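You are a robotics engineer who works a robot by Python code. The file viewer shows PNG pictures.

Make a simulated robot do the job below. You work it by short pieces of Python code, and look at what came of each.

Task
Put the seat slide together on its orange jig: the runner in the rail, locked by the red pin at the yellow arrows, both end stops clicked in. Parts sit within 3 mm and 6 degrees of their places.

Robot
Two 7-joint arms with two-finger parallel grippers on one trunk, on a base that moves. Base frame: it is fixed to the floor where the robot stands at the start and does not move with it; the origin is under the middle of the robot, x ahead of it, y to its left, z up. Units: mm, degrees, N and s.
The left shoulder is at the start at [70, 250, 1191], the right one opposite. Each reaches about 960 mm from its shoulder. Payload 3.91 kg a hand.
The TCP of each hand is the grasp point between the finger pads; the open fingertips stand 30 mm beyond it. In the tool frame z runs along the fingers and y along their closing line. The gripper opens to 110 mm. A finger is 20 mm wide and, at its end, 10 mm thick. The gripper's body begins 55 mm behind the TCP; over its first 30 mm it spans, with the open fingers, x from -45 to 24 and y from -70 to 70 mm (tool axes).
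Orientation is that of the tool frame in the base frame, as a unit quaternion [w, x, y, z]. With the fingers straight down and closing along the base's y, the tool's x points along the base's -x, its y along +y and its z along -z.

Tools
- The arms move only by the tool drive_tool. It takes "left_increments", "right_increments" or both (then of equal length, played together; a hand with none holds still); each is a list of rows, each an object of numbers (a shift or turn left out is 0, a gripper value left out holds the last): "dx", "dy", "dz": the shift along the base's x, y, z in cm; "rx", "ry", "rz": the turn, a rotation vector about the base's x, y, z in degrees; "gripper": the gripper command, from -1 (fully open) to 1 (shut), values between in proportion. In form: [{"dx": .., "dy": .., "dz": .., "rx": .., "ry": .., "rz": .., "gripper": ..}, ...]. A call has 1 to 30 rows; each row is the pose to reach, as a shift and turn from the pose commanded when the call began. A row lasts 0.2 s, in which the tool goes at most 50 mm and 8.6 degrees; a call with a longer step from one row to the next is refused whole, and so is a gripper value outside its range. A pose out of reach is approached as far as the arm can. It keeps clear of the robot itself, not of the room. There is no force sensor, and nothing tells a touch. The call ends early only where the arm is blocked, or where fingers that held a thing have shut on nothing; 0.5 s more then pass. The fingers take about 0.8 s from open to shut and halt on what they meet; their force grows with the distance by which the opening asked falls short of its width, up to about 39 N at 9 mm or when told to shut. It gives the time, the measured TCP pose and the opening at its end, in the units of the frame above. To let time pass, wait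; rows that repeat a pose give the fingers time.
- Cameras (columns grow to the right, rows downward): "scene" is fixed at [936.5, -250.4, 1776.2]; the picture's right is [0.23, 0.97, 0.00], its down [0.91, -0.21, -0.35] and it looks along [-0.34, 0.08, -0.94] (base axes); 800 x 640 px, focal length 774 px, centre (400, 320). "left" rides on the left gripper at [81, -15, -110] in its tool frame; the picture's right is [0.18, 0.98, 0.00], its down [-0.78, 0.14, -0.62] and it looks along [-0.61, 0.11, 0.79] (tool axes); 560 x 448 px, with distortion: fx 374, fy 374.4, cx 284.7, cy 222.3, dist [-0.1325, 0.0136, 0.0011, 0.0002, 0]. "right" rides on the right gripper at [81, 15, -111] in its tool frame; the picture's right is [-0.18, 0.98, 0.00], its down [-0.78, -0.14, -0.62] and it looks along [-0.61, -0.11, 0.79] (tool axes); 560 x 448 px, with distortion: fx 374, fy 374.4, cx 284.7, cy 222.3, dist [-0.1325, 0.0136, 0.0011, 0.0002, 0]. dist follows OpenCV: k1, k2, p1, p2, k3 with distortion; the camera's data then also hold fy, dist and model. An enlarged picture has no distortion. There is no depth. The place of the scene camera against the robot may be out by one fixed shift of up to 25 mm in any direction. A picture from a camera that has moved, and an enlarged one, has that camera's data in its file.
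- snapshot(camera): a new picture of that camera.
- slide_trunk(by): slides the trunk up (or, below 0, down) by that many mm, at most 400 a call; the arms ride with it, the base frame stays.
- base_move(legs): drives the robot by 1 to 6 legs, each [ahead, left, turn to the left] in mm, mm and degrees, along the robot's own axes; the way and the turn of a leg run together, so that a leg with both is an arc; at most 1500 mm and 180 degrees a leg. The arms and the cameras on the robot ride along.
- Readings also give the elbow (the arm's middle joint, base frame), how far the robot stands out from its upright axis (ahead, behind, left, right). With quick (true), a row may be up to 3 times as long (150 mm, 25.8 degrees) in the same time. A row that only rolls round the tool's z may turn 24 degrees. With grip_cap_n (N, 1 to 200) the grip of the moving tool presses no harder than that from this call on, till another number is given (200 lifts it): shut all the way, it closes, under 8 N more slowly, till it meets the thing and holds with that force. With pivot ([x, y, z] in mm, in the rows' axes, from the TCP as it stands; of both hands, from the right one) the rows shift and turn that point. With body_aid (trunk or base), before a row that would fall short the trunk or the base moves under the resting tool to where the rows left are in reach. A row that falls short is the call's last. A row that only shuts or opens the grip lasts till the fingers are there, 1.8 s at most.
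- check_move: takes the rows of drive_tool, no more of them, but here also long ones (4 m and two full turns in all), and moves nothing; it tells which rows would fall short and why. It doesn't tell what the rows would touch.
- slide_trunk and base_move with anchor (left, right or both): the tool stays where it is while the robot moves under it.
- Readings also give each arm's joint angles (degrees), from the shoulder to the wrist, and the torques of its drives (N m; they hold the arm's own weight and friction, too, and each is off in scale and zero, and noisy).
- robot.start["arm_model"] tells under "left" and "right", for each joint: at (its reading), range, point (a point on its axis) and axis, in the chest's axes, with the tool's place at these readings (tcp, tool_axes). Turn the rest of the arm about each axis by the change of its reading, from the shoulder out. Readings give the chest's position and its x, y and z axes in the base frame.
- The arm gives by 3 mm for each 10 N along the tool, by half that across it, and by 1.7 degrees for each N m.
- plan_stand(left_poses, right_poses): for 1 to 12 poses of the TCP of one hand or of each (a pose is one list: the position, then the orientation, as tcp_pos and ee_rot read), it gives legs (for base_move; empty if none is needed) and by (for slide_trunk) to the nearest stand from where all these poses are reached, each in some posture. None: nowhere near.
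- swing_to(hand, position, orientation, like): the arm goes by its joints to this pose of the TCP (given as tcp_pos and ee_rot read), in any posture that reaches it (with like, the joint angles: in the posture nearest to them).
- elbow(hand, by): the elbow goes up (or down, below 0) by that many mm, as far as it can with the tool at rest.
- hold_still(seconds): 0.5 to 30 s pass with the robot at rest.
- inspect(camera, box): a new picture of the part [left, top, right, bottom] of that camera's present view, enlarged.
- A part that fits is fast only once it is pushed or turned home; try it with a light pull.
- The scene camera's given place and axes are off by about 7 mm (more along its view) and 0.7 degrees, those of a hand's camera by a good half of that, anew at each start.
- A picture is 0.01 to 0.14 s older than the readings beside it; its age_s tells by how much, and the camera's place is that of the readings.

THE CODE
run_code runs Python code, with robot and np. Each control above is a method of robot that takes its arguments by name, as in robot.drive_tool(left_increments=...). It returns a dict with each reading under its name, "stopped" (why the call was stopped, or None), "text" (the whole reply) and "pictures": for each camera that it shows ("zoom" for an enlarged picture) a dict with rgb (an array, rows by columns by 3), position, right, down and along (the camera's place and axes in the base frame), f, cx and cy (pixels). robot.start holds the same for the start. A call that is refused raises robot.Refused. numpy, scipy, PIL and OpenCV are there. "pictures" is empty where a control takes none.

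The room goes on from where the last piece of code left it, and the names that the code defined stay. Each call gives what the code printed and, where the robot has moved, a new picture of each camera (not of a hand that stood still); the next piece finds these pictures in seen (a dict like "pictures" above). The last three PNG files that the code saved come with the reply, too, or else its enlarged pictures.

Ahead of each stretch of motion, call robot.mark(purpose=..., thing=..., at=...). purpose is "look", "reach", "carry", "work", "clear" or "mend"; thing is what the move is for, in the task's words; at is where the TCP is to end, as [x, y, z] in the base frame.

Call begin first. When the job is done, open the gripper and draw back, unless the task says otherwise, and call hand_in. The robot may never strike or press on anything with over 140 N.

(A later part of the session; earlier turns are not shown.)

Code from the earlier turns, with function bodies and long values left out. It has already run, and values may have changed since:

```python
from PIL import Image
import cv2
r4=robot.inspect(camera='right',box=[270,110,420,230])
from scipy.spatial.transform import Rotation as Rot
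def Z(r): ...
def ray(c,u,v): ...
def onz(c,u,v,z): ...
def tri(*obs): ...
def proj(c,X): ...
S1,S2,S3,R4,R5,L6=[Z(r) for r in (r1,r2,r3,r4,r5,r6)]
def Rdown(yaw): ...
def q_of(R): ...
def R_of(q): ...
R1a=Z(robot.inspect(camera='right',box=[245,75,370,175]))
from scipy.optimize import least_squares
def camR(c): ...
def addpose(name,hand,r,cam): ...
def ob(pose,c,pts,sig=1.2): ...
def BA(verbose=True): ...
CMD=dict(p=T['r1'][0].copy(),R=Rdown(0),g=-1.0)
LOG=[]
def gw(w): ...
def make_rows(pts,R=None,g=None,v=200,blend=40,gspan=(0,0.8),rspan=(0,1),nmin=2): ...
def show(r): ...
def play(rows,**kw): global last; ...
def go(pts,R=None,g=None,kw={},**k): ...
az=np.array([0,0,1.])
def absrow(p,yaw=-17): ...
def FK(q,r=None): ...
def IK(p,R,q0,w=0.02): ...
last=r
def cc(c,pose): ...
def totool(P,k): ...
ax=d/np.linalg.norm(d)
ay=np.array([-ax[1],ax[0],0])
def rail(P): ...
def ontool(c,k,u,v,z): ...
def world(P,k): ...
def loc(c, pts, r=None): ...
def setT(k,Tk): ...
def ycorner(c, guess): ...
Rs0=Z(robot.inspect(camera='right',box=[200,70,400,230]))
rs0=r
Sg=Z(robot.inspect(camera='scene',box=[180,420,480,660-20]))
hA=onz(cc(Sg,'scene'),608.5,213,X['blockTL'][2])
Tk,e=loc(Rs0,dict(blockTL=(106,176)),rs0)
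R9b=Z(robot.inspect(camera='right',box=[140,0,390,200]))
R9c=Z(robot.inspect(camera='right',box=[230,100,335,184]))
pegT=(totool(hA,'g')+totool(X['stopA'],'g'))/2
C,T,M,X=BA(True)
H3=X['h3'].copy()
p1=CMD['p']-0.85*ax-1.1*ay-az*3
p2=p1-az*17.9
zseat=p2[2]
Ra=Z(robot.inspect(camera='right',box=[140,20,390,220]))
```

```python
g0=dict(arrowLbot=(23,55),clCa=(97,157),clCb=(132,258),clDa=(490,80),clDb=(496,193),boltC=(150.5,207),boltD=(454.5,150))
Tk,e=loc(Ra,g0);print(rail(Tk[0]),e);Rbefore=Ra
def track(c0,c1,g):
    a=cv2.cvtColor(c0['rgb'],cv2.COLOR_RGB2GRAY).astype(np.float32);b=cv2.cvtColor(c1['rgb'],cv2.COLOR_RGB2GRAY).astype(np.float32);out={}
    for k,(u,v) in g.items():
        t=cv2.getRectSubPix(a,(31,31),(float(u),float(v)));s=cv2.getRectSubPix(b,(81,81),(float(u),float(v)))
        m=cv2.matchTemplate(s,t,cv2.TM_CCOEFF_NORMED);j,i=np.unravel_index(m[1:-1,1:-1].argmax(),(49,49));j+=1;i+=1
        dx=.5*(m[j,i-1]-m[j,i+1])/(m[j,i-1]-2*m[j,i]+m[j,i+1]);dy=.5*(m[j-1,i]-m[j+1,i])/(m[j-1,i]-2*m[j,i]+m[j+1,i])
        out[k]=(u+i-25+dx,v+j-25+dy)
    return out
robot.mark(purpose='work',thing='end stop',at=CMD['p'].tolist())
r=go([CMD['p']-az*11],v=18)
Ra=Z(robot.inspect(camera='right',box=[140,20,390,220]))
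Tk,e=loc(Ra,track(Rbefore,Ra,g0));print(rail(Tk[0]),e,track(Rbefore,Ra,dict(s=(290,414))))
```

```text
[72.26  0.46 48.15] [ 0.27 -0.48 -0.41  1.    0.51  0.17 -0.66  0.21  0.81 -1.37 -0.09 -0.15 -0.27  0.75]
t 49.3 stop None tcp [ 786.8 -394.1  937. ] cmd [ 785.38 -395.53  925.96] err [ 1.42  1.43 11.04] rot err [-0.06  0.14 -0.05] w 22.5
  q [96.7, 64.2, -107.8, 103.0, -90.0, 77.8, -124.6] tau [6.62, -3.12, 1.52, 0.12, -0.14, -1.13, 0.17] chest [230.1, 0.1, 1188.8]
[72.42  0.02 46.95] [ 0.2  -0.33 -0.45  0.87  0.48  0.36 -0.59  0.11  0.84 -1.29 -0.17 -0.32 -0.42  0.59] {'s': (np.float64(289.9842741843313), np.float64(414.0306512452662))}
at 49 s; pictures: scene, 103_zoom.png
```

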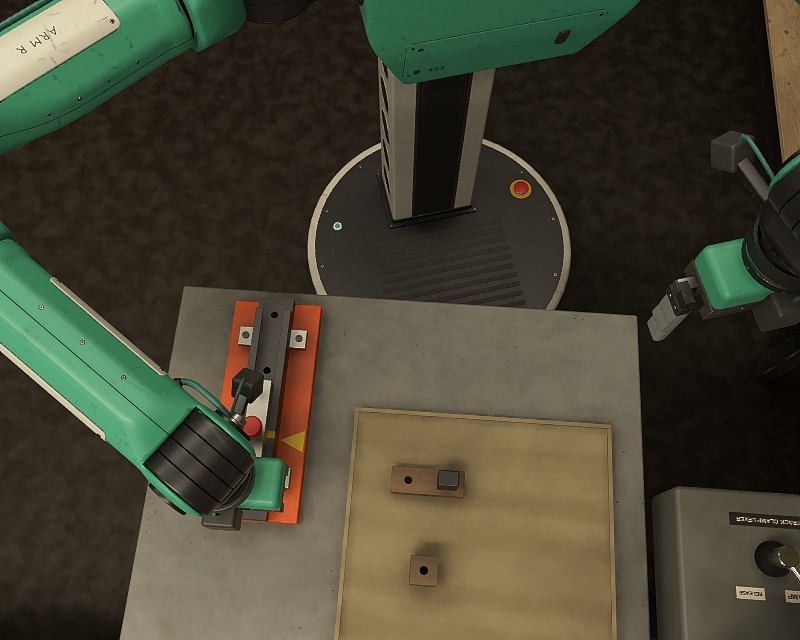

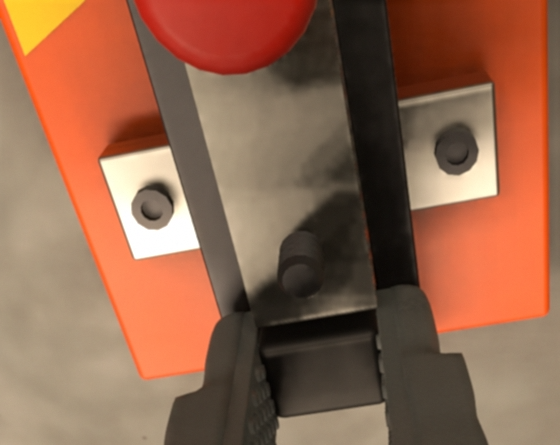

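```python
p=CMD['p'].copy();p[2]=zseat+2.5
robot.mark(purpose='work',thing='end stop',at=p.tolist())
r=go([p],v=25)
Ra=Z(robot.inspect(camera='right',box=[140,20,390,220]))
Tk,e=loc(Ra,track(Rbefore,Ra,g0));print(rail(Tk[0]),rail(CMD['p']),e,track(Rbefore,Ra,dict(s=(290,414))))
```

```text
t 50.6 stop None tcp [ 786.8 -394.1  937. ] cmd [ 785.38 -395.53  939.46] err [ 1.42  1.43 -2.46] rot err [-0.06  0.14 -0.05] w 22.5
  q [96.9, 64.5, -107.6, 103.9, -90.2, 78.1, -124.1] tau [21.48, -2.69, 11.78, 1.74, 1.05, 0.24, 0.13] chest [234.3, -2.1, 1189.6]
[72.41  0.04 46.96] [71.4  -0.24 49.64] [ 0.42 -0.74 -0.51  0.85  0.34  0.51 -0.58  0.29  0.82 -1.19 -0.16 -0.43 -0.47  0.72] {'s': (np.float64(290.0139119280502), np.float64(414.05997759476304))}
at 51 s; pictures: scene, 106_zoom.png
```

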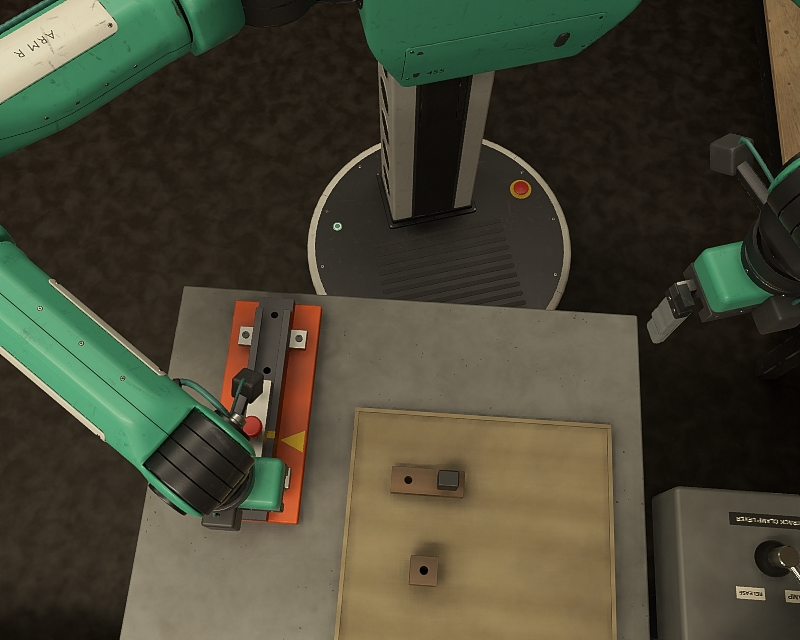

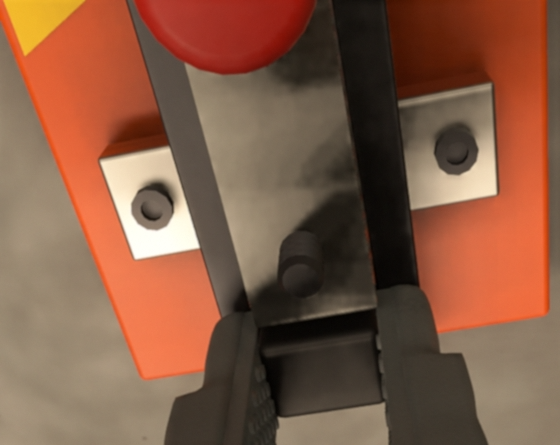

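```python
up=CMD['p'].copy();up[2]=985
robot.mark(purpose='clear',thing='end stop',at=up.tolist())
r=play([dict(gripper=gw(36))])
GB=X['stopB']+az*13.8-0.8*ax-1.1*ay;GB1=GB.copy();GB1[2]=985
robot.mark(purpose='reach',thing='end stop',at=GB.tolist())
r=go([up,GB1,GB],v=170,blend=28)
Ra=Z(robot.inspect(camera='right',box=[130,70,380,270]))
Sg=Z(robot.inspect(camera='scene',box=[185,420,345,548]))
up=CMD['p'].copy();up[2]=1002
E=X['h0']+az*68;E1=E.copy();E1[2]=1002
print(robot.check_move(right_increments=make_rows([up,E1,E-az*33],v=190,blend=30))['text'])
```

```text
t 51.4 stop None tcp [ 785.7 -395.6  939.7] cmd [ 785.38 -395.53  939.46] err [ 0.32 -0.07  0.24] rot err [ 0.06  0.13 -0.05] w 36.5
  q [97.0, 64.5, -107.4, 103.7, -89.9, 78.3, -124.2] tau [19.14, -1.75, 9.95, -0.14, 0.02, -0.07, 0.18] chest [232.8, -1.1, 1189.7]
t 54.4 stop None tcp [ 817.4 -172.   928.3] cmd [ 817.61 -171.97  926.81] err [-0.21 -0.03  1.49] rot err [-0.06  0.14 -0.05] w 36.5
  q [93.7, 37.4, -105.5, 99.9, -89.7, 76.5, -100.8] tau [25.74, -0.23, 10.0, -0.32, -0.05, -0.14, 0.18] chest [233.5, -0.7, 1191.1]
every row is in reach
at 54 s; pictures: scene, right, 110_zoom.png, 111_zoom.png
```

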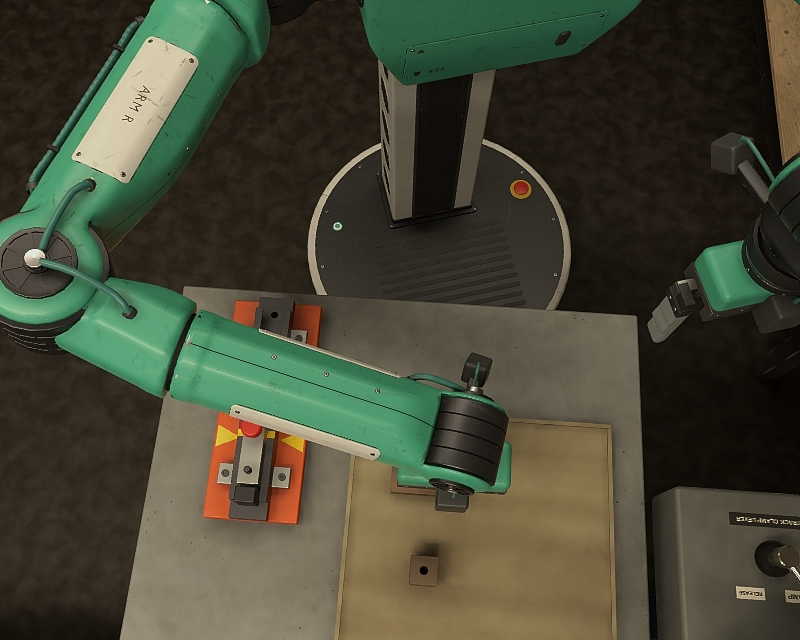

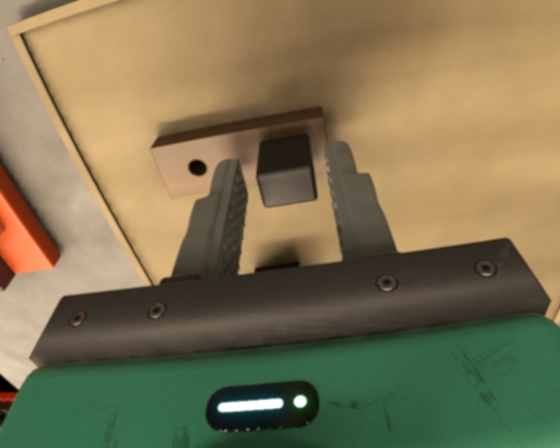

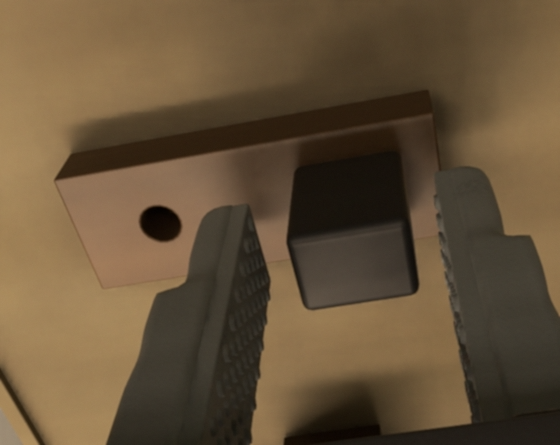

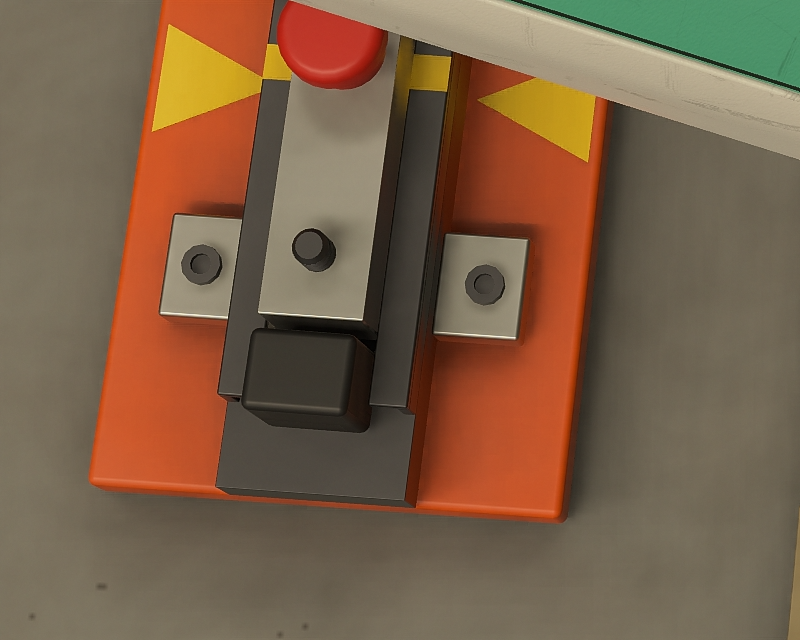

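```python
gB=dict(blockTL=(54,181),blockTR=(432.5,113),blockTRb=(430,90),stopB=(353.5,272))
Tk,e=loc(Ra,gB);setT('b',Tk);sB=totool(X['stopB'],'b');print(sB,e,totool(X['blockTR'],'b'))
assert abs(sB[0])<2 and abs(sB[1])<2
d=((sB[1]+0.15)*ay-(sB[0]-0.3)*ax-(sB[2]-14.6)*az)/10
r=play([dict(dx=d[0],dy=d[1],dz=d[2],gripper=gw(30)),dict(dx=d[0],dy=d[1],dz=d[2],gripper=1.0)])
Rs1=Z(robot.inspect(camera='right',box=[200,70,400,230]));rs1=r
assert 19<r['right_width']<26
up=CMD['p'].copy();up[2]=1002
E=X['h0']+az*68-0.5*ax;E1=E.copy();E1[2]=1002
robot.mark(purpose='carry',thing='end stop',at=E.tolist())
r=go([up,E1,E],v=170,blend=30)
Ra=Z(robot.inspect(camera='right',box=[150,60,420,276]))
Sg=Z(robot.inspect(camera='scene',box=[210,265,340,369]))
```

```text
[-0.01  1.11 14.14] [-0.08  0.65  0.93  0.36 -1.73  0.2   0.74 -1.06] [14.88 20.94 46.61]
t 55.7 stop None tcp [ 817.9 -171.6  928.6] cmd [ 818.27 -170.85  927.27] err [-0.37 -0.75  1.33] rot err [ 0.06  0.13 -0.05] w 22.5
  q [93.7, 37.3, -105.4, 99.8, -89.6, 76.5, -100.9] tau [24.95, 0.7, 10.04, -0.07, -0.06, -0.01, 0.1] chest [233.5, -0.6, 1191.1]
t 59.8 stop None tcp [ 571.5 -329.   956.3] cmd [ 571.67 -329.76  957.82] err [-0.17  0.76 -1.52] rot err [-0.04  0.26 -0.05] w 22.5
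  q [97.4, 81.0, -107.2, 142.9, -97.4, 83.2, -100.7] tau [10.37, -1.01, 7.26, 1.22, 0.12, -0.07, 0.09] chest [230.6, -0.7, 1189.7]
at 60 s; pictures: scene, right, 115_zoom.png, 117_zoom.png, 118_zoom.png
```

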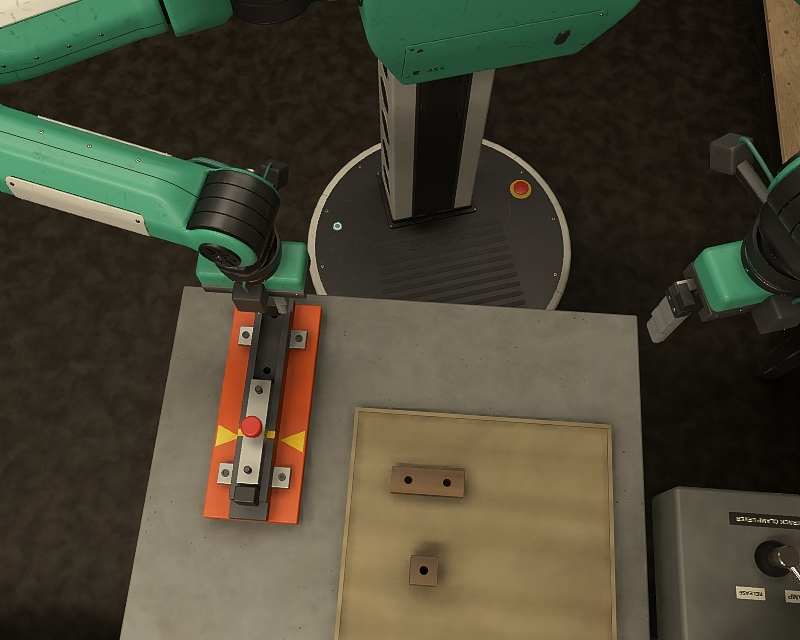

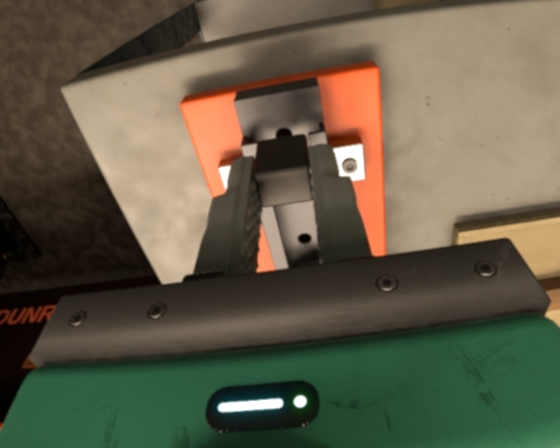

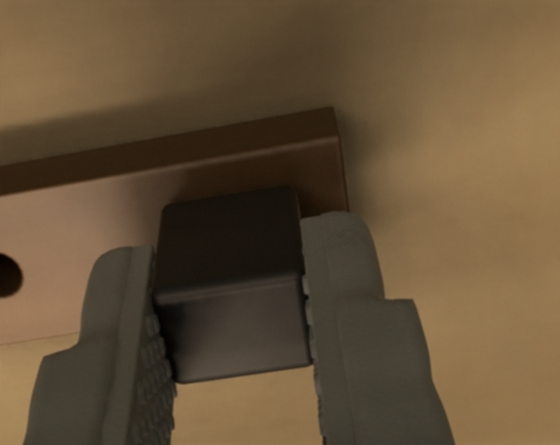

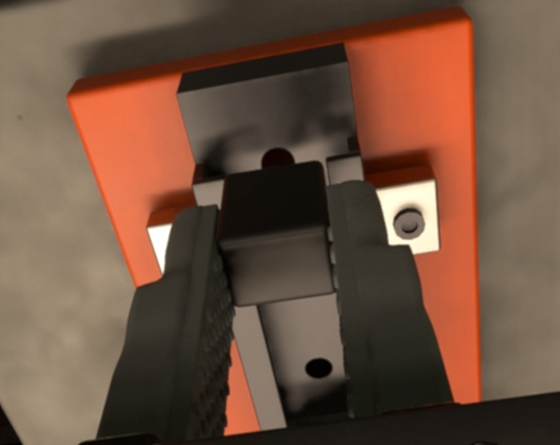

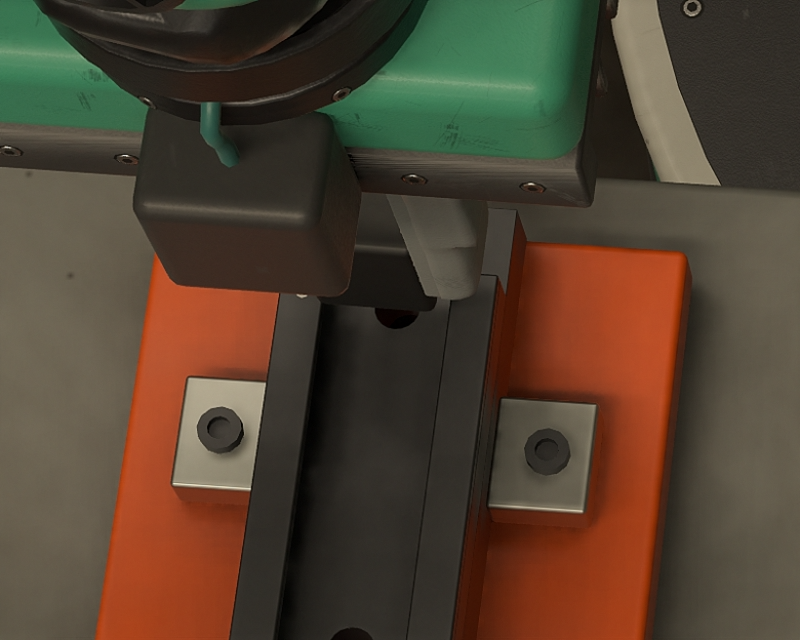

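```python
addpose('r10','right',last,seen['right']);R10=Ra
ob('r10',Ra,dict(floorcornerL=(177,94),floorcornerR=(348,61),lipLout=(193,184),lipRin=(327,160),lipRout=(361,154),h1=(318.5,368),h0=(278,163),boltB=(410,226),clBa=(436,178),clBb=(440,251),clAa=(147,229)),1.2)
ob('scene',Sg,dict(clBa=(599,403),clBb=(586,513),clAa=(187,376)),1.5)
ob('r0',Z(r4),dict(clBa=(407,204),clBb=(391,261),clAa=(180,182)),1.5)
C,T,M,X=BA(False);H3=X['h3'].copy()
print('h0 in tool',totool(X['h0'],'r10'),'tcp',rail(T['r10'][0]),'cmd',rail(CMD['p']),rail(X['h0']))
print([T['r10'][1].apply(e)@np.array([ax,ay,az]).T*57.3 for e in np.eye(3)])
print(track(Rs0,Rs1,dict(a=(180,378),b=(305,362),c=(168,205))))
print(rail(onz(cc(Sg,'scene'),432,311,T['r10'][0][2]-46.8)))
```

```text
h0 in tool [-0.33 -0.15 67.6 ] tcp [-152.07    0.39   67.59] cmd [-152.2     0.25   68.06] [-151.77    0.19   -0.01]
[array([-57.3 ,   0.19,   0.02]), array([ 0.19, 57.3 , -0.04]), array([ -0.02,  -0.04, -57.3 ])]
{'a': (np.float64(180.04579904675484), np.float64(379.42708548903465)), 'b': (np.float64(305.19119623303413), np.float64(363.89105922728777)), 'c': (np.float64(167.81840182840824), np.float64(206.61455208063126))}
[-144.03   11.24   20.79]
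at 60 s; pictures: none, as the robot has not moved
```

```python
zseat=CMD['p'][2]-20.6
p1=CMD['p']+0.5*ax-0.1*ay-az*3;p2=p1.copy();p2[2]=zseat-10
robot.mark(purpose='work',thing='end stop',at=[float(p2[0]),float(p2[1]),float(zseat)])
r=go([p1,p2],v=22,blend=1.5)
Ra=Z(robot.inspect(camera='right',box=[150,60,420,276]))
Sg=Z(robot.inspect(camera='scene',box=[210,265,340,369]))
```

```text
t 62.3 stop None tcp [ 571.3 -328.9  937.1] cmd [ 572.12 -330.    927.22] err [-0.82  1.1   9.88] rot err [ 0.06  0.13 -0.05] w 22.5
  q [97.3, 80.3, -111.7, 141.8, -100.7, 80.1, -100.8] tau [2.16, -1.18, 0.52, -1.78, -1.03, -0.38, -0.02] chest [229.3, 0.0, 1191.0]
at 62 s; pictures: scene, right, 121_zoom.png, 122_zoom.png
```

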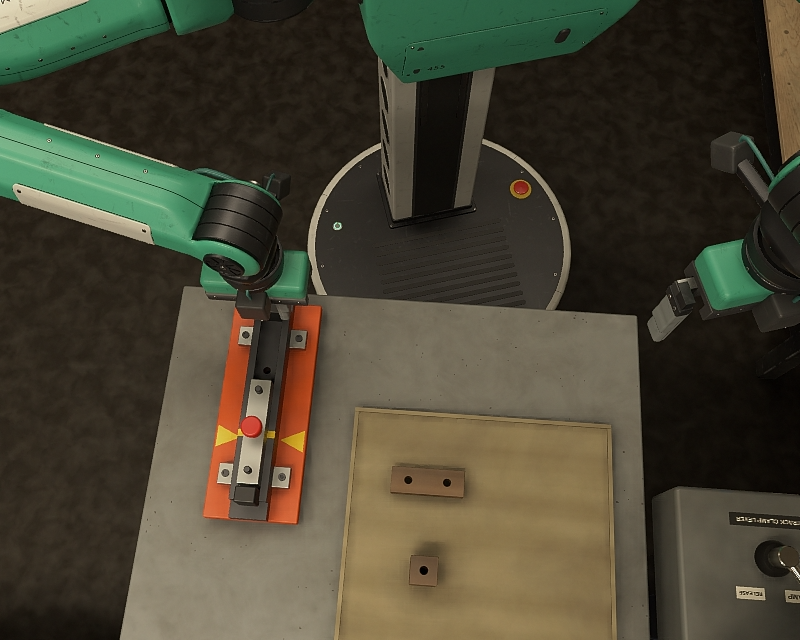

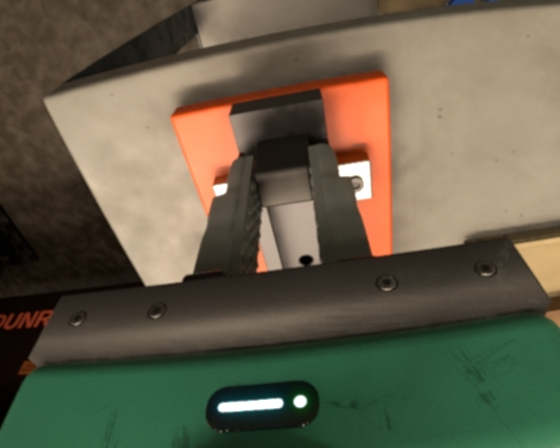

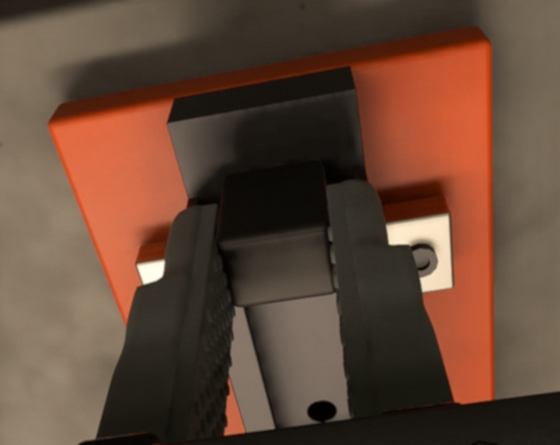

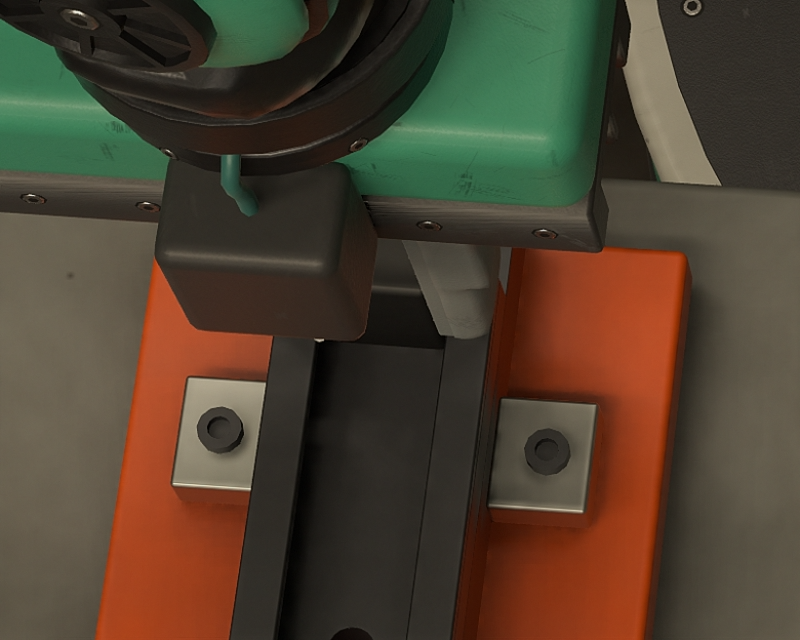

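```python
g0=dict(floorcornerL=(167,124),floorcornerR=(356,88),h1=(321.5,411),clBa=(449,212),clBb=(453,288),clAa=(136,264))
Rbefore=Ra;Tk,e=loc(Ra,g0);print(rail(Tk[0]),e)
assert rail(Tk[0])[2]<47.7
p=CMD['p'].copy();p[2]=zseat+2.5
robot.mark(purpose='work',thing='end stop',at=p.tolist())
r=go([p],v=25)
Ra=Z(robot.inspect(camera='right',box=[150,60,420,276]))
Tk,e=loc(Ra,track(Rbefore,Ra,g0));print(rail(Tk[0]),rail(CMD['p']),e,track(Rbefore,Ra,dict(s=(240,303))))
```

```text
[-151.82    0.36   47.37] [ 0.16 -0.08 -1.35  0.97  0.33 -0.67  0.59 -0.88  0.82 -0.35 -0.34  0.94]
t 63.5 stop None tcp [ 572.4 -330.1  939.2] cmd [ 572.12 -330.    939.72] err [ 0.28 -0.1  -0.52] rot err [ 0.4   0.07 -0.05] w 22.5
  q [97.4, 80.8, -111.2, 142.2, -100.5, 80.3, -100.9] tau [9.98, -1.43, 7.68, 0.93, -0.38, 0.51, 0.14] chest [231.5, -1.1, 1190.7]
[-151.29   -0.52   49.24] [-151.7     0.15   49.96] [ 0.14  0.03 -1.45  0.5   0.35 -0.42  0.48 -0.92  0.74 -0.36 -0.06  1.05] {'s': (np.float64(241.95978697389364), np.float64(302.2867452800274))}
at 64 s; pictures: scene, 125_zoom.png
```

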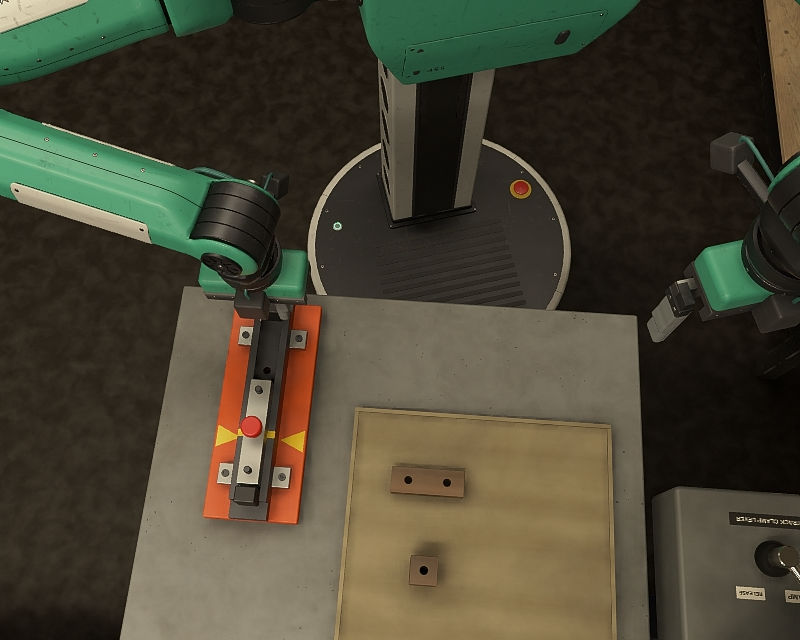

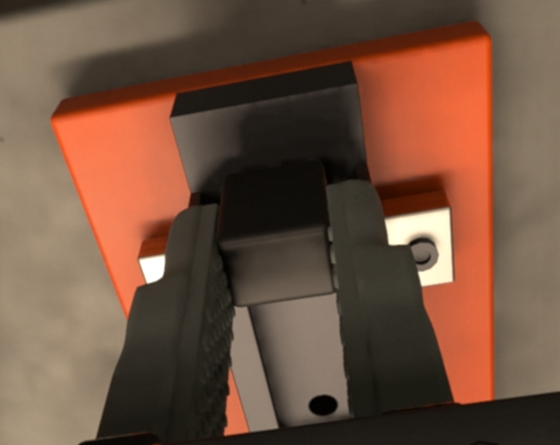

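```python
p1=CMD['p']+0.3*ay-0.2*ax;p1[2]=zseat+18
p2=p1.copy();p2[2]=zseat-13
robot.mark(purpose='work',thing='end stop',at=[float(p2[0]),float(p2[1]),float(zseat)])
r=go([p1],v=40)
Ra=Z(robot.inspect(camera='right',box=[150,60,420,276]))
g10=dict(floorcornerL=(177,94),floorcornerR=(348,61),h1=(318.5,368),clBa=(436,178),clBb=(440,251),clAa=(147,229))
Tk,e=loc(Ra,track(R10,Ra,g10));setT('c',Tk);h=totool(X['h0'],'c');print(rail(Tk[0]),h,e)
assert abs(h[0]-0.2)<1.5 and abs(h[1]+0.1)<1.5
corr=-(h[0]-0.2)*ax+(h[1]+0.1)*ay
r=go([p1+corr-3*az,p2+corr],v=22,blend=1.5)
Ra=Z(robot.inspect(camera='right',box=[150,60,420,276]))
Tk,e=loc(Ra,track(Rbefore,Ra,g0));print(rail(Tk[0]),rail(CMD['p']),e)
```

```text
t 64.8 stop None tcp [ 571.1 -330.   956.8] cmd [ 572.02 -329.65  955.22] err [-0.92 -0.35  1.58] rot err [-0.07  0.03  0.06] w 22.5
  q [99.0, 81.2, -109.3, 142.9, -97.9, 82.5, -101.0] tau [9.71, -2.18, 7.26, 0.84, 0.1, -0.01, 0.18] chest [231.6, -1.6, 1190.8]
[-152.06   -0.93   65.8 ] [-0.02  1.22 65.81] [ 0.31  0.25 -0.61  0.8   0.22 -0.21 -0.18 -0.27  0.5  -0.26 -0.25 -0.57]
t 67.3 stop None tcp [ 572.3 -327.2  941.9] cmd [ 572.62 -328.46  924.22] err [-0.32  1.26 17.68] rot err [ 0.05 -0.68  0.07] w 22.6
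  q [96.5, 80.4, -109.8, 142.1, -100.9, 80.5, -100.6] tau [-4.72, -3.43, -5.81, -0.25, 0.43, -1.94, 0.13] chest [228.6, -1.3, 1190.7]
[-151.03    1.77   52.44] [-151.68    1.77   34.46] [ 0.21 -0.21 -1.35  0.96  0.17 -0.5   0.52 -0.8   0.79 -0.21 -0.24  0.81]
at 67 s; pictures: scene, right, 128_zoom.png, 130_zoom.png
```

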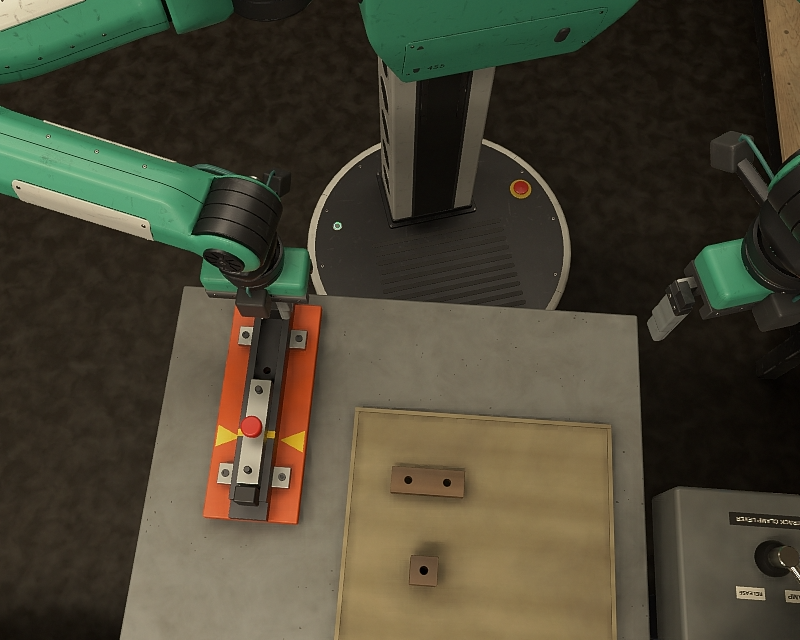

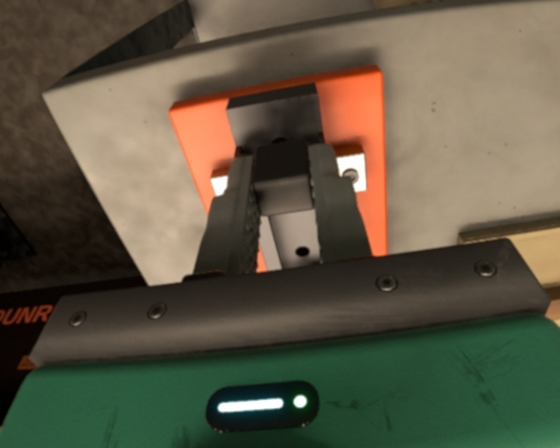

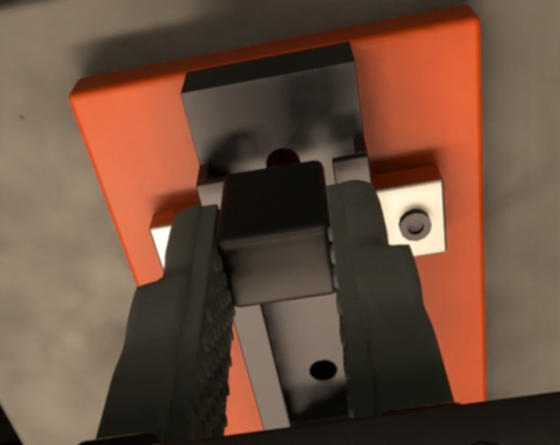

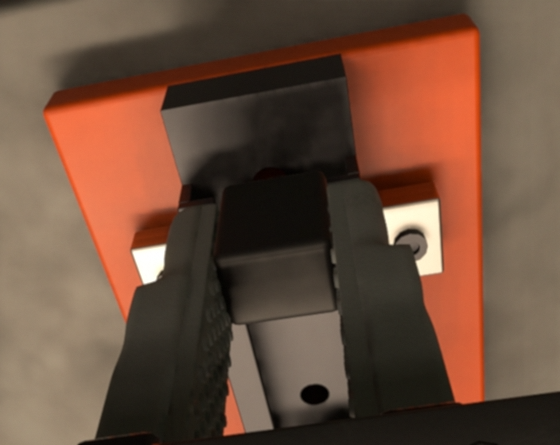

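```python
setT('d',Tk)
Rs2=Z(robot.inspect(camera='right',box=[200,70,400,230]))
Sg=Z(robot.inspect(camera='scene',box=[235,285,315,349]))
def gam(c,g=0.5):return (255*(c['rgb']/255.)**g).astype(np.uint8)
Image.fromarray(np.hstack([cv2.resize(gam(c)[160:440,110:370],None,fx=2,fy=2,interpolation=cv2.INTER_CUBIC) for c in (Rs1,Rs2)])).save('cmp.png')
Image.fromarray(gam(Sg)).save('sg.png')
for c_,r_ in LOG[-6:]:print(rail(c_['p']),rail(r_['right_tcp_pos']))
```

```text
[ 37.23 224.26  37.52] [ 37.09 223.43  38.85]
[-152.2     0.25   68.06] [-152.59    0.93   66.55]
[-151.7     0.15   37.46] [-152.81    0.96   47.35]
[-151.7     0.15   49.96] [-151.41    0.14   49.45]
[-151.9     0.45   65.46] [-152.68   -0.15   67.05]
[-151.68    1.77   34.46] [-152.35    2.88   52.15]
at 67 s; pictures: cmp.png, sg.png
```

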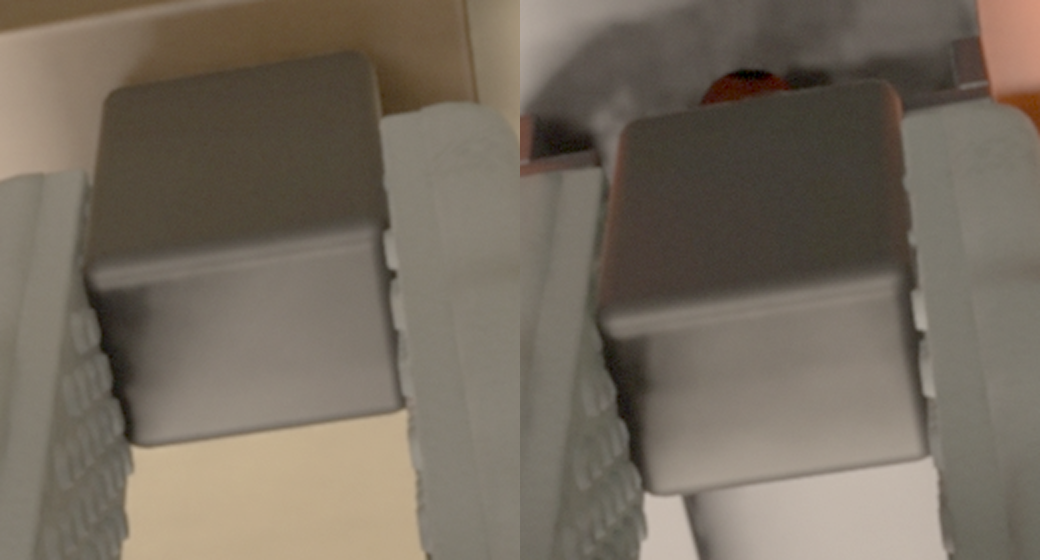

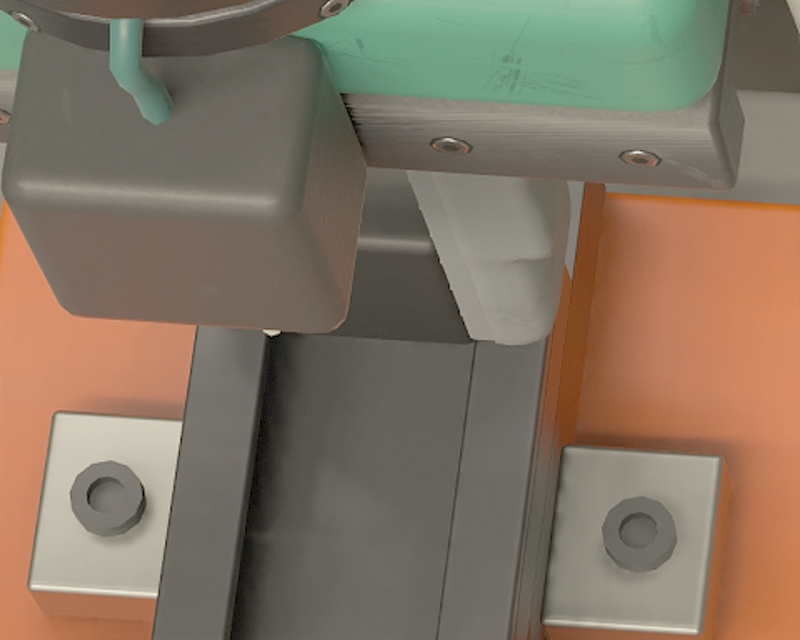

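```python
def cm(u,v,i):return (110+(u-520*i)/2,160+v/2)
before={'botnear':(235,70,46.6),'topnear':(235,256,15.0),'topfar':(268,430,15.2)}
after={'botnear':(758,98),'topnear':(758,304),'topfar':(790,478)}
Pb={k:ontool(Rs2,'d',*cm(u,v,0),z) for k,(u,v,z) in before.items()};print(Pb)
def f(x):
    o=[]
    for k,P in Pb.items():
        Q=Rot.from_euler('y',x[2],degrees=True).apply(P-[0,0,47])+[x[0],0,47+x[1]]
        o.append(ontool(Rs2,'d',*cm(*after[k],1),Q[2])[0]-Q[0])
    return np.r_[np.array(o)/0.1,(47+x[1]-(52.44-12.1))/0.3]
s=least_squares(f,[0,-6,0]);print(s.x,s.fun)
print(rail(onz(cc(Sg,'scene'),400,342,H3[2]+12.6)),rail(onz(cc(Sg,'scene'),395,245,H3[2]+44.4)))
```

```text
{'botnear': array([ 8.26,  0.01, 46.6 ]), 'topnear': array([ 8.15,  0.1 , 15.  ]), 'topfar': array([-7.91, -0.27, 15.2 ])}
[ 0.59 -6.6   1.11] [-0.14 -0.27  0.41  0.21]
[-141.81    3.94   12.6 ] [-142.55    8.01   44.4 ]
at 67 s; pictures: none, as the robot has not moved
```

```python
def W_(s,y,z):return H3+ax*s+ay*y+az*z
robot.mark(purpose='mend',thing='end stop',at=W_(-151.5,0.15,43).tolist())
r=go([W_(-151.68,1.77,54.5),W_(-151.5,0.9,60),W_(-151.4,0.2,58),W_(-151.4,0.2,53.6)],v=28,blend=2)
Ra=Z(robot.inspect(camera='right',box=[150,60,420,276]))
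Tk,e=loc(Ra,track(Rbefore,Ra,g0));setT('c',Tk);print(rail(Tk[0]),totool(X['h0'],'c'),e)
```

```text
t 69.3 stop None tcp [ 573.1 -330.3  943.8] cmd [ 572.42 -330.04  943.35] err [ 0.68 -0.26  0.45] rot err [ 0.04  0.01 -0.05] w 22.5
  q [96.4, 80.8, -109.0, 142.4, -99.8, 81.4, -100.8] tau [9.7, -1.59, 6.81, 1.47, -0.04, -0.13, 0.14] chest [231.5, -2.1, 1190.3]
[-150.89   -0.31   54.34] [ 1.09  0.48 54.35] [ 0.2  -0.21 -1.47  0.55  0.22 -0.4   0.64 -0.72  0.85 -0.19 -0.25  0.9 ]
at 69 s; pictures: scene, 135_zoom.png
```

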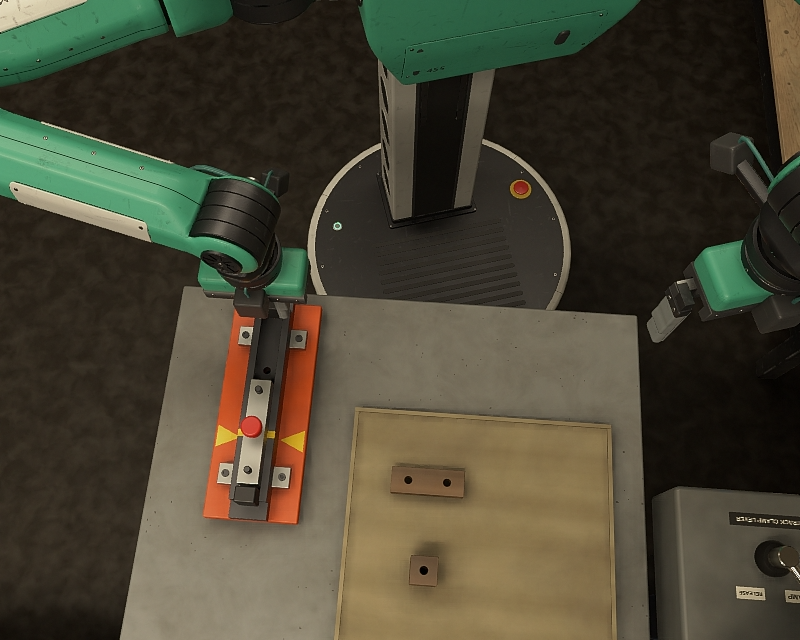

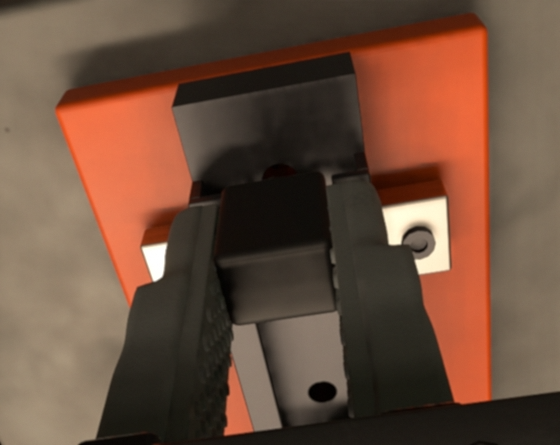

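```python
r=go([W_(-151.4,0.35,42.7)],v=18)
Ra=Z(robot.inspect(camera='right',box=[150,60,420,276]))
Tk,e=loc(Ra,track(Rbefore,Ra,g0));setT('c',Tk);print(rail(Tk[0]),totool(X['h0'],'c'),e)
```

```text
t 70.6 stop None tcp [ 572.8 -330.2  934.9] cmd [ 572.47 -329.9   932.45] err [ 0.33 -0.3   2.45] rot err [ 0.04  0.01 -0.05] w 22.5
  q [95.1, 80.4, -109.7, 142.1, -101.5, 80.3, -100.4] tau [8.68, -1.71, 6.34, 1.32, -0.01, -0.47, 0.17] chest [231.2, -2.0, 1190.4]
[-151.15    0.28   44.9 ] [ 0.78 -0.11 44.91] [ 0.24 -0.14 -1.38  0.7   0.37 -0.37  0.56 -0.91  0.75 -0.35 -0.23  0.88]
at 71 s; pictures: scene, right, 138_zoom.png
```

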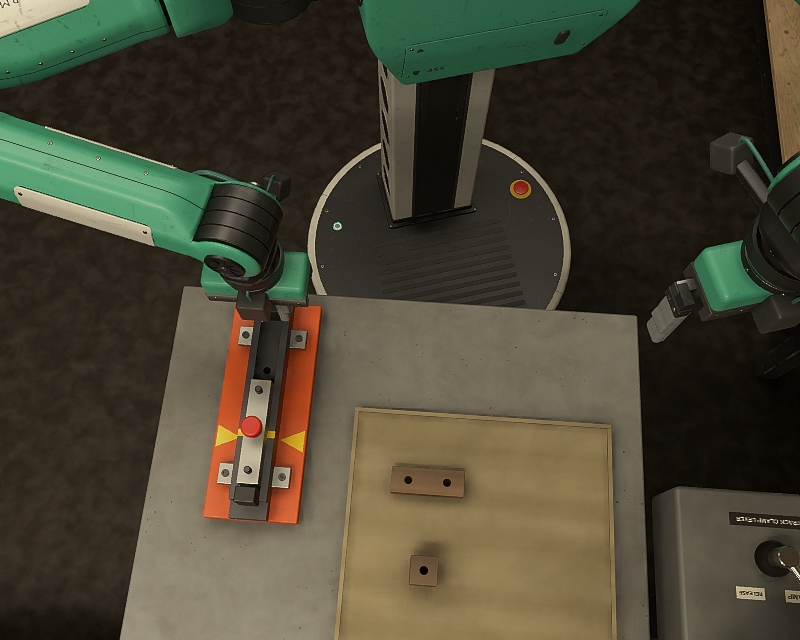

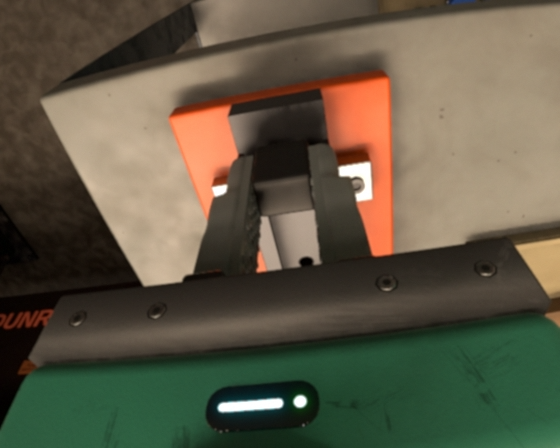

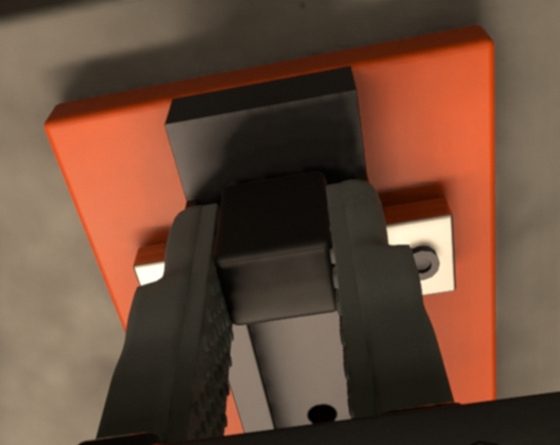

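```python
robot.mark(purpose='mend',thing='end stop',at=W_(-151.5,0.5,49).tolist())
d=(W_(-151.6,0.9,49)-CMD['p'])/10
r=play([dict(dz=0.12,gripper=gw(28)),dict(dz=0.12,gripper=gw(28)),dict(dz=0.12,gripper=gw(28)),dict(dx=d[0],dy=d[1],dz=d[2])])
Ra=Z(robot.inspect(camera='right',box=[150,60,420,276]))
Tk,e=loc(Ra,track(Rbefore,Ra,{k:g0[k] for k in ('floorcornerL','floorcornerR','h1','clBa','clBb')}));setT('c',Tk);print(rail(Tk[0]),totool(X['h0'],'c'),e)
Rs3=Z(robot.inspect(camera='right',box=[200,70,400,230]))
Sg=Z(robot.inspect(camera='scene',box=[235,285,315,349]))
Image.fromarray(np.hstack([cv2.resize(gam(c)[160:440,110:370],None,fx=2,fy=2,interpolation=cv2.INTER_CUBIC) for c in (Rs1,Rs3)])).save('cmp.png')
Image.fromarray(gam(Sg)).save('sg.png')
```

```text
t 71.8 stop None tcp [ 572.3 -330.8  939.1] cmd [ 572.44 -329.31  938.75] err [-0.14 -1.49  0.35] rot err [ 0.04  0.01 -0.05] w 27.6
  q [95.5, 80.6, -109.1, 142.3, -100.6, 80.9, -100.5] tau [9.9, -0.59, 7.04, 1.59, 0.03, 0.01, 0.17] chest [231.4, -1.9, 1190.3]
[-151.3     0.54   49.64] [ 0.65 -0.39 49.65] [-0.08 -0.05 -1.33  0.76  0.32 -0.14  0.86 -0.72  0.74  0.01]
at 72 s; pictures: scene, right, cmp.png, sg.png
```

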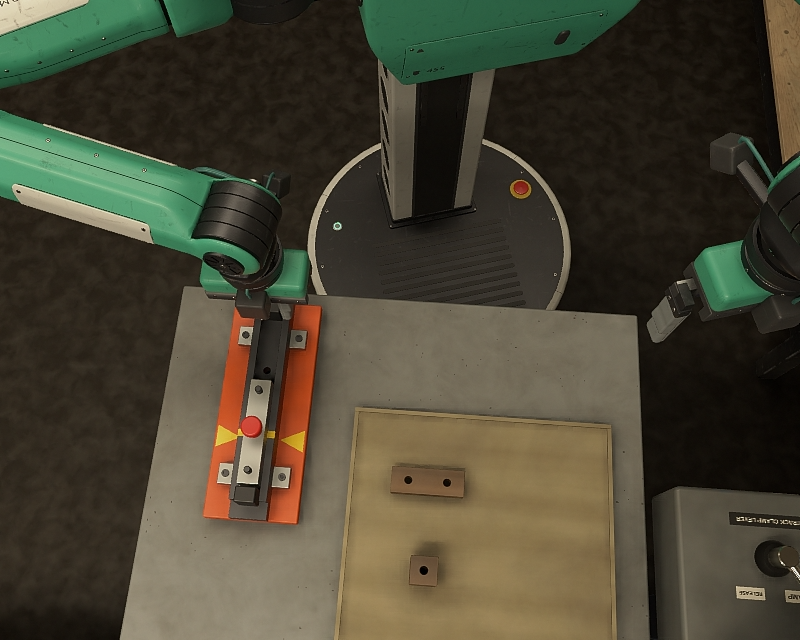

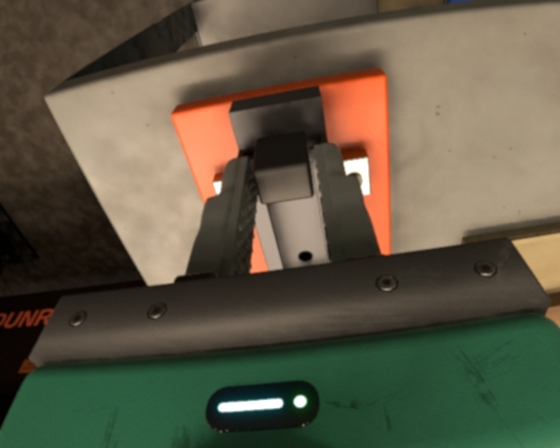

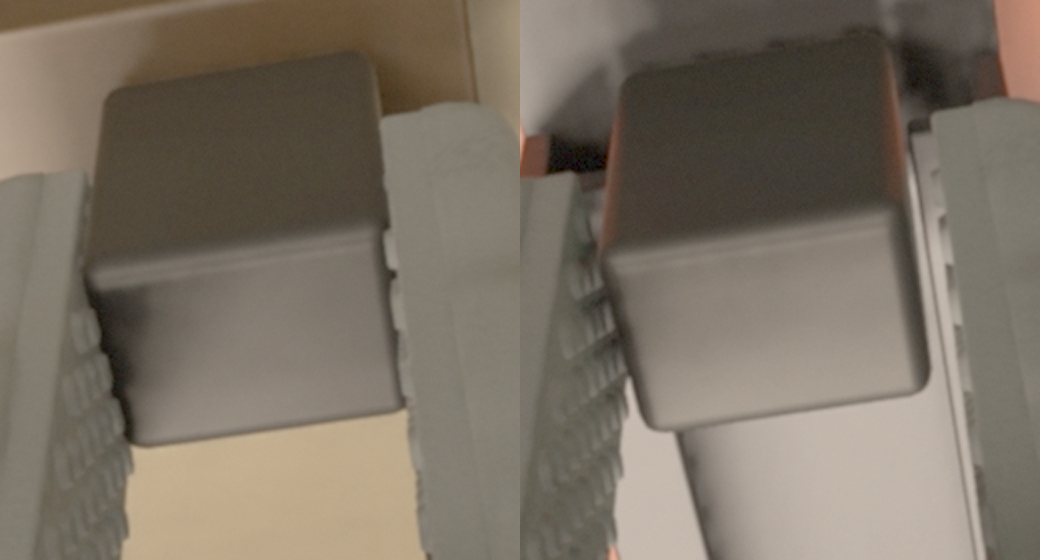

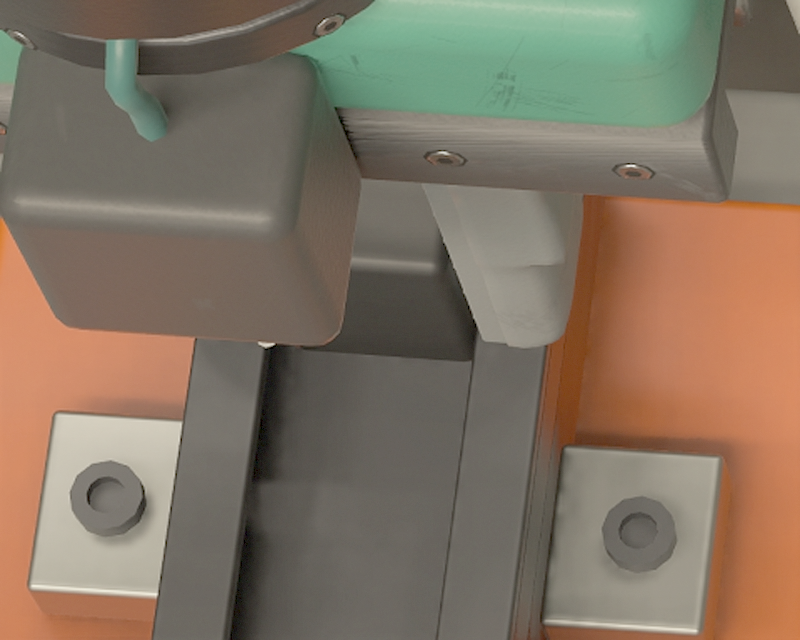

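```python
after={'botnear':(752,52),'topnear':(752,234),'topfar':(785,412)}
def stop_pose(after,sc,k,c):
    def f(x):
        o=[];tr=lambda P:Rot.from_euler('y',x[2],degrees=True).apply(P-np.array([0,0,47]))+[x[0],0,47+x[1]]
        for n,P in Pb.items():
            Q=tr(P);o.append(ontool(c,k,*cm(*after[n],1),Q[2])[0]-Q[0])
        for (u,v),P in zip(sc,([-7.9,4,46.6],[-7.7,6,15.0])):
            Q=world(tr(np.array(P)),k);o.append(rail(onz(cc(Sg,'scene'),u,v,Q[2]))[0]-rail(Q)[0])
        return np.array(o)
    s=least_squares(f,[0,0,0]);print(s.x,s.fun,'base',rail(world([s.x[0]+0.2,0,47+s.x[1]],k)))
stop_pose(after,[(400,357),(395,267)],'c',Rs3)
robot.mark(purpose='work',thing='end stop',at=W_(-151.6,0.3,49).tolist())
d=(-0.5*ay-0.3*ax-0.6*az)/10
r=play([dict(dx=d[0],dy=d[1],dz=d[2],gripper=1.0)])
Rg=Z(robot.inspect(camera='right',box=[150,60,420,276]))
Tk,e=loc(Rg,track(Rbefore,Rg,g0));print(rail(Tk[0]),rail(CMD['p']),e)
assert 21<r['right_width']<23.5
zg=CMD['p'][2]
r=go([CMD['p']-12.5*az],v=18)
Ra=Z(robot.inspect(camera='right',box=[150,60,420,276]))
Tk,e=loc(Ra,track(Rbefore,Ra,g0));print(rail(Tk[0]),rail(CMD['p']),e,track(Rg,Ra,dict(s=(275,232))))
```

```text
[0.76 1.94 0.26] [ 0.07  0.19 -0.22  0.    0.04] base [-152.07    0.58    0.7 ]
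t 72.4 stop None tcp [ 571.2 -328.4  938.9] cmd [ 572.   -329.71  938.15] err [-0.8   1.31  0.75] rot err [ 0.15 -0.   -0.05] w 23.0
  q [95.4, 80.5, -109.1, 142.3, -100.7, 80.8, -100.5] tau [9.68, -1.36, 6.47, 1.6, 0.1, -0.11, 0.14] chest [231.4, -2.0, 1190.4]
[-151.4     0.69   49.43] [-151.9    0.4   48.4] [ 0.35 -0.23 -1.32  0.92  0.19 -0.51  0.49 -0.81  0.72 -0.28 -0.27  1.03]
t 73.7 stop None tcp [ 571.5 -329.8  937.6] cmd [ 572.   -329.71  925.65] err [-0.5  -0.09 11.95] rot err [ 0.04  0.01 -0.05] w 23.0
  q [94.7, 80.2, -109.6, 141.7, -101.6, 80.1, -100.6] tau [-0.51, -2.93, -1.66, 0.28, 0.35, -1.51, 0.07] chest [228.5, -0.7, 1194.2]
[-151.08    0.35   48.36] [-151.9    0.4   35.9] [ 0.35 -0.3  -1.29  0.79  0.17 -0.4   0.56 -0.76  0.74 -0.16 -0.23  0.94] {'s': (np.float64(274.90371000021696), np.float64(231.99652042659))}
at 74 s; pictures: scene, right, 146_zoom.png, 148_zoom.png
```

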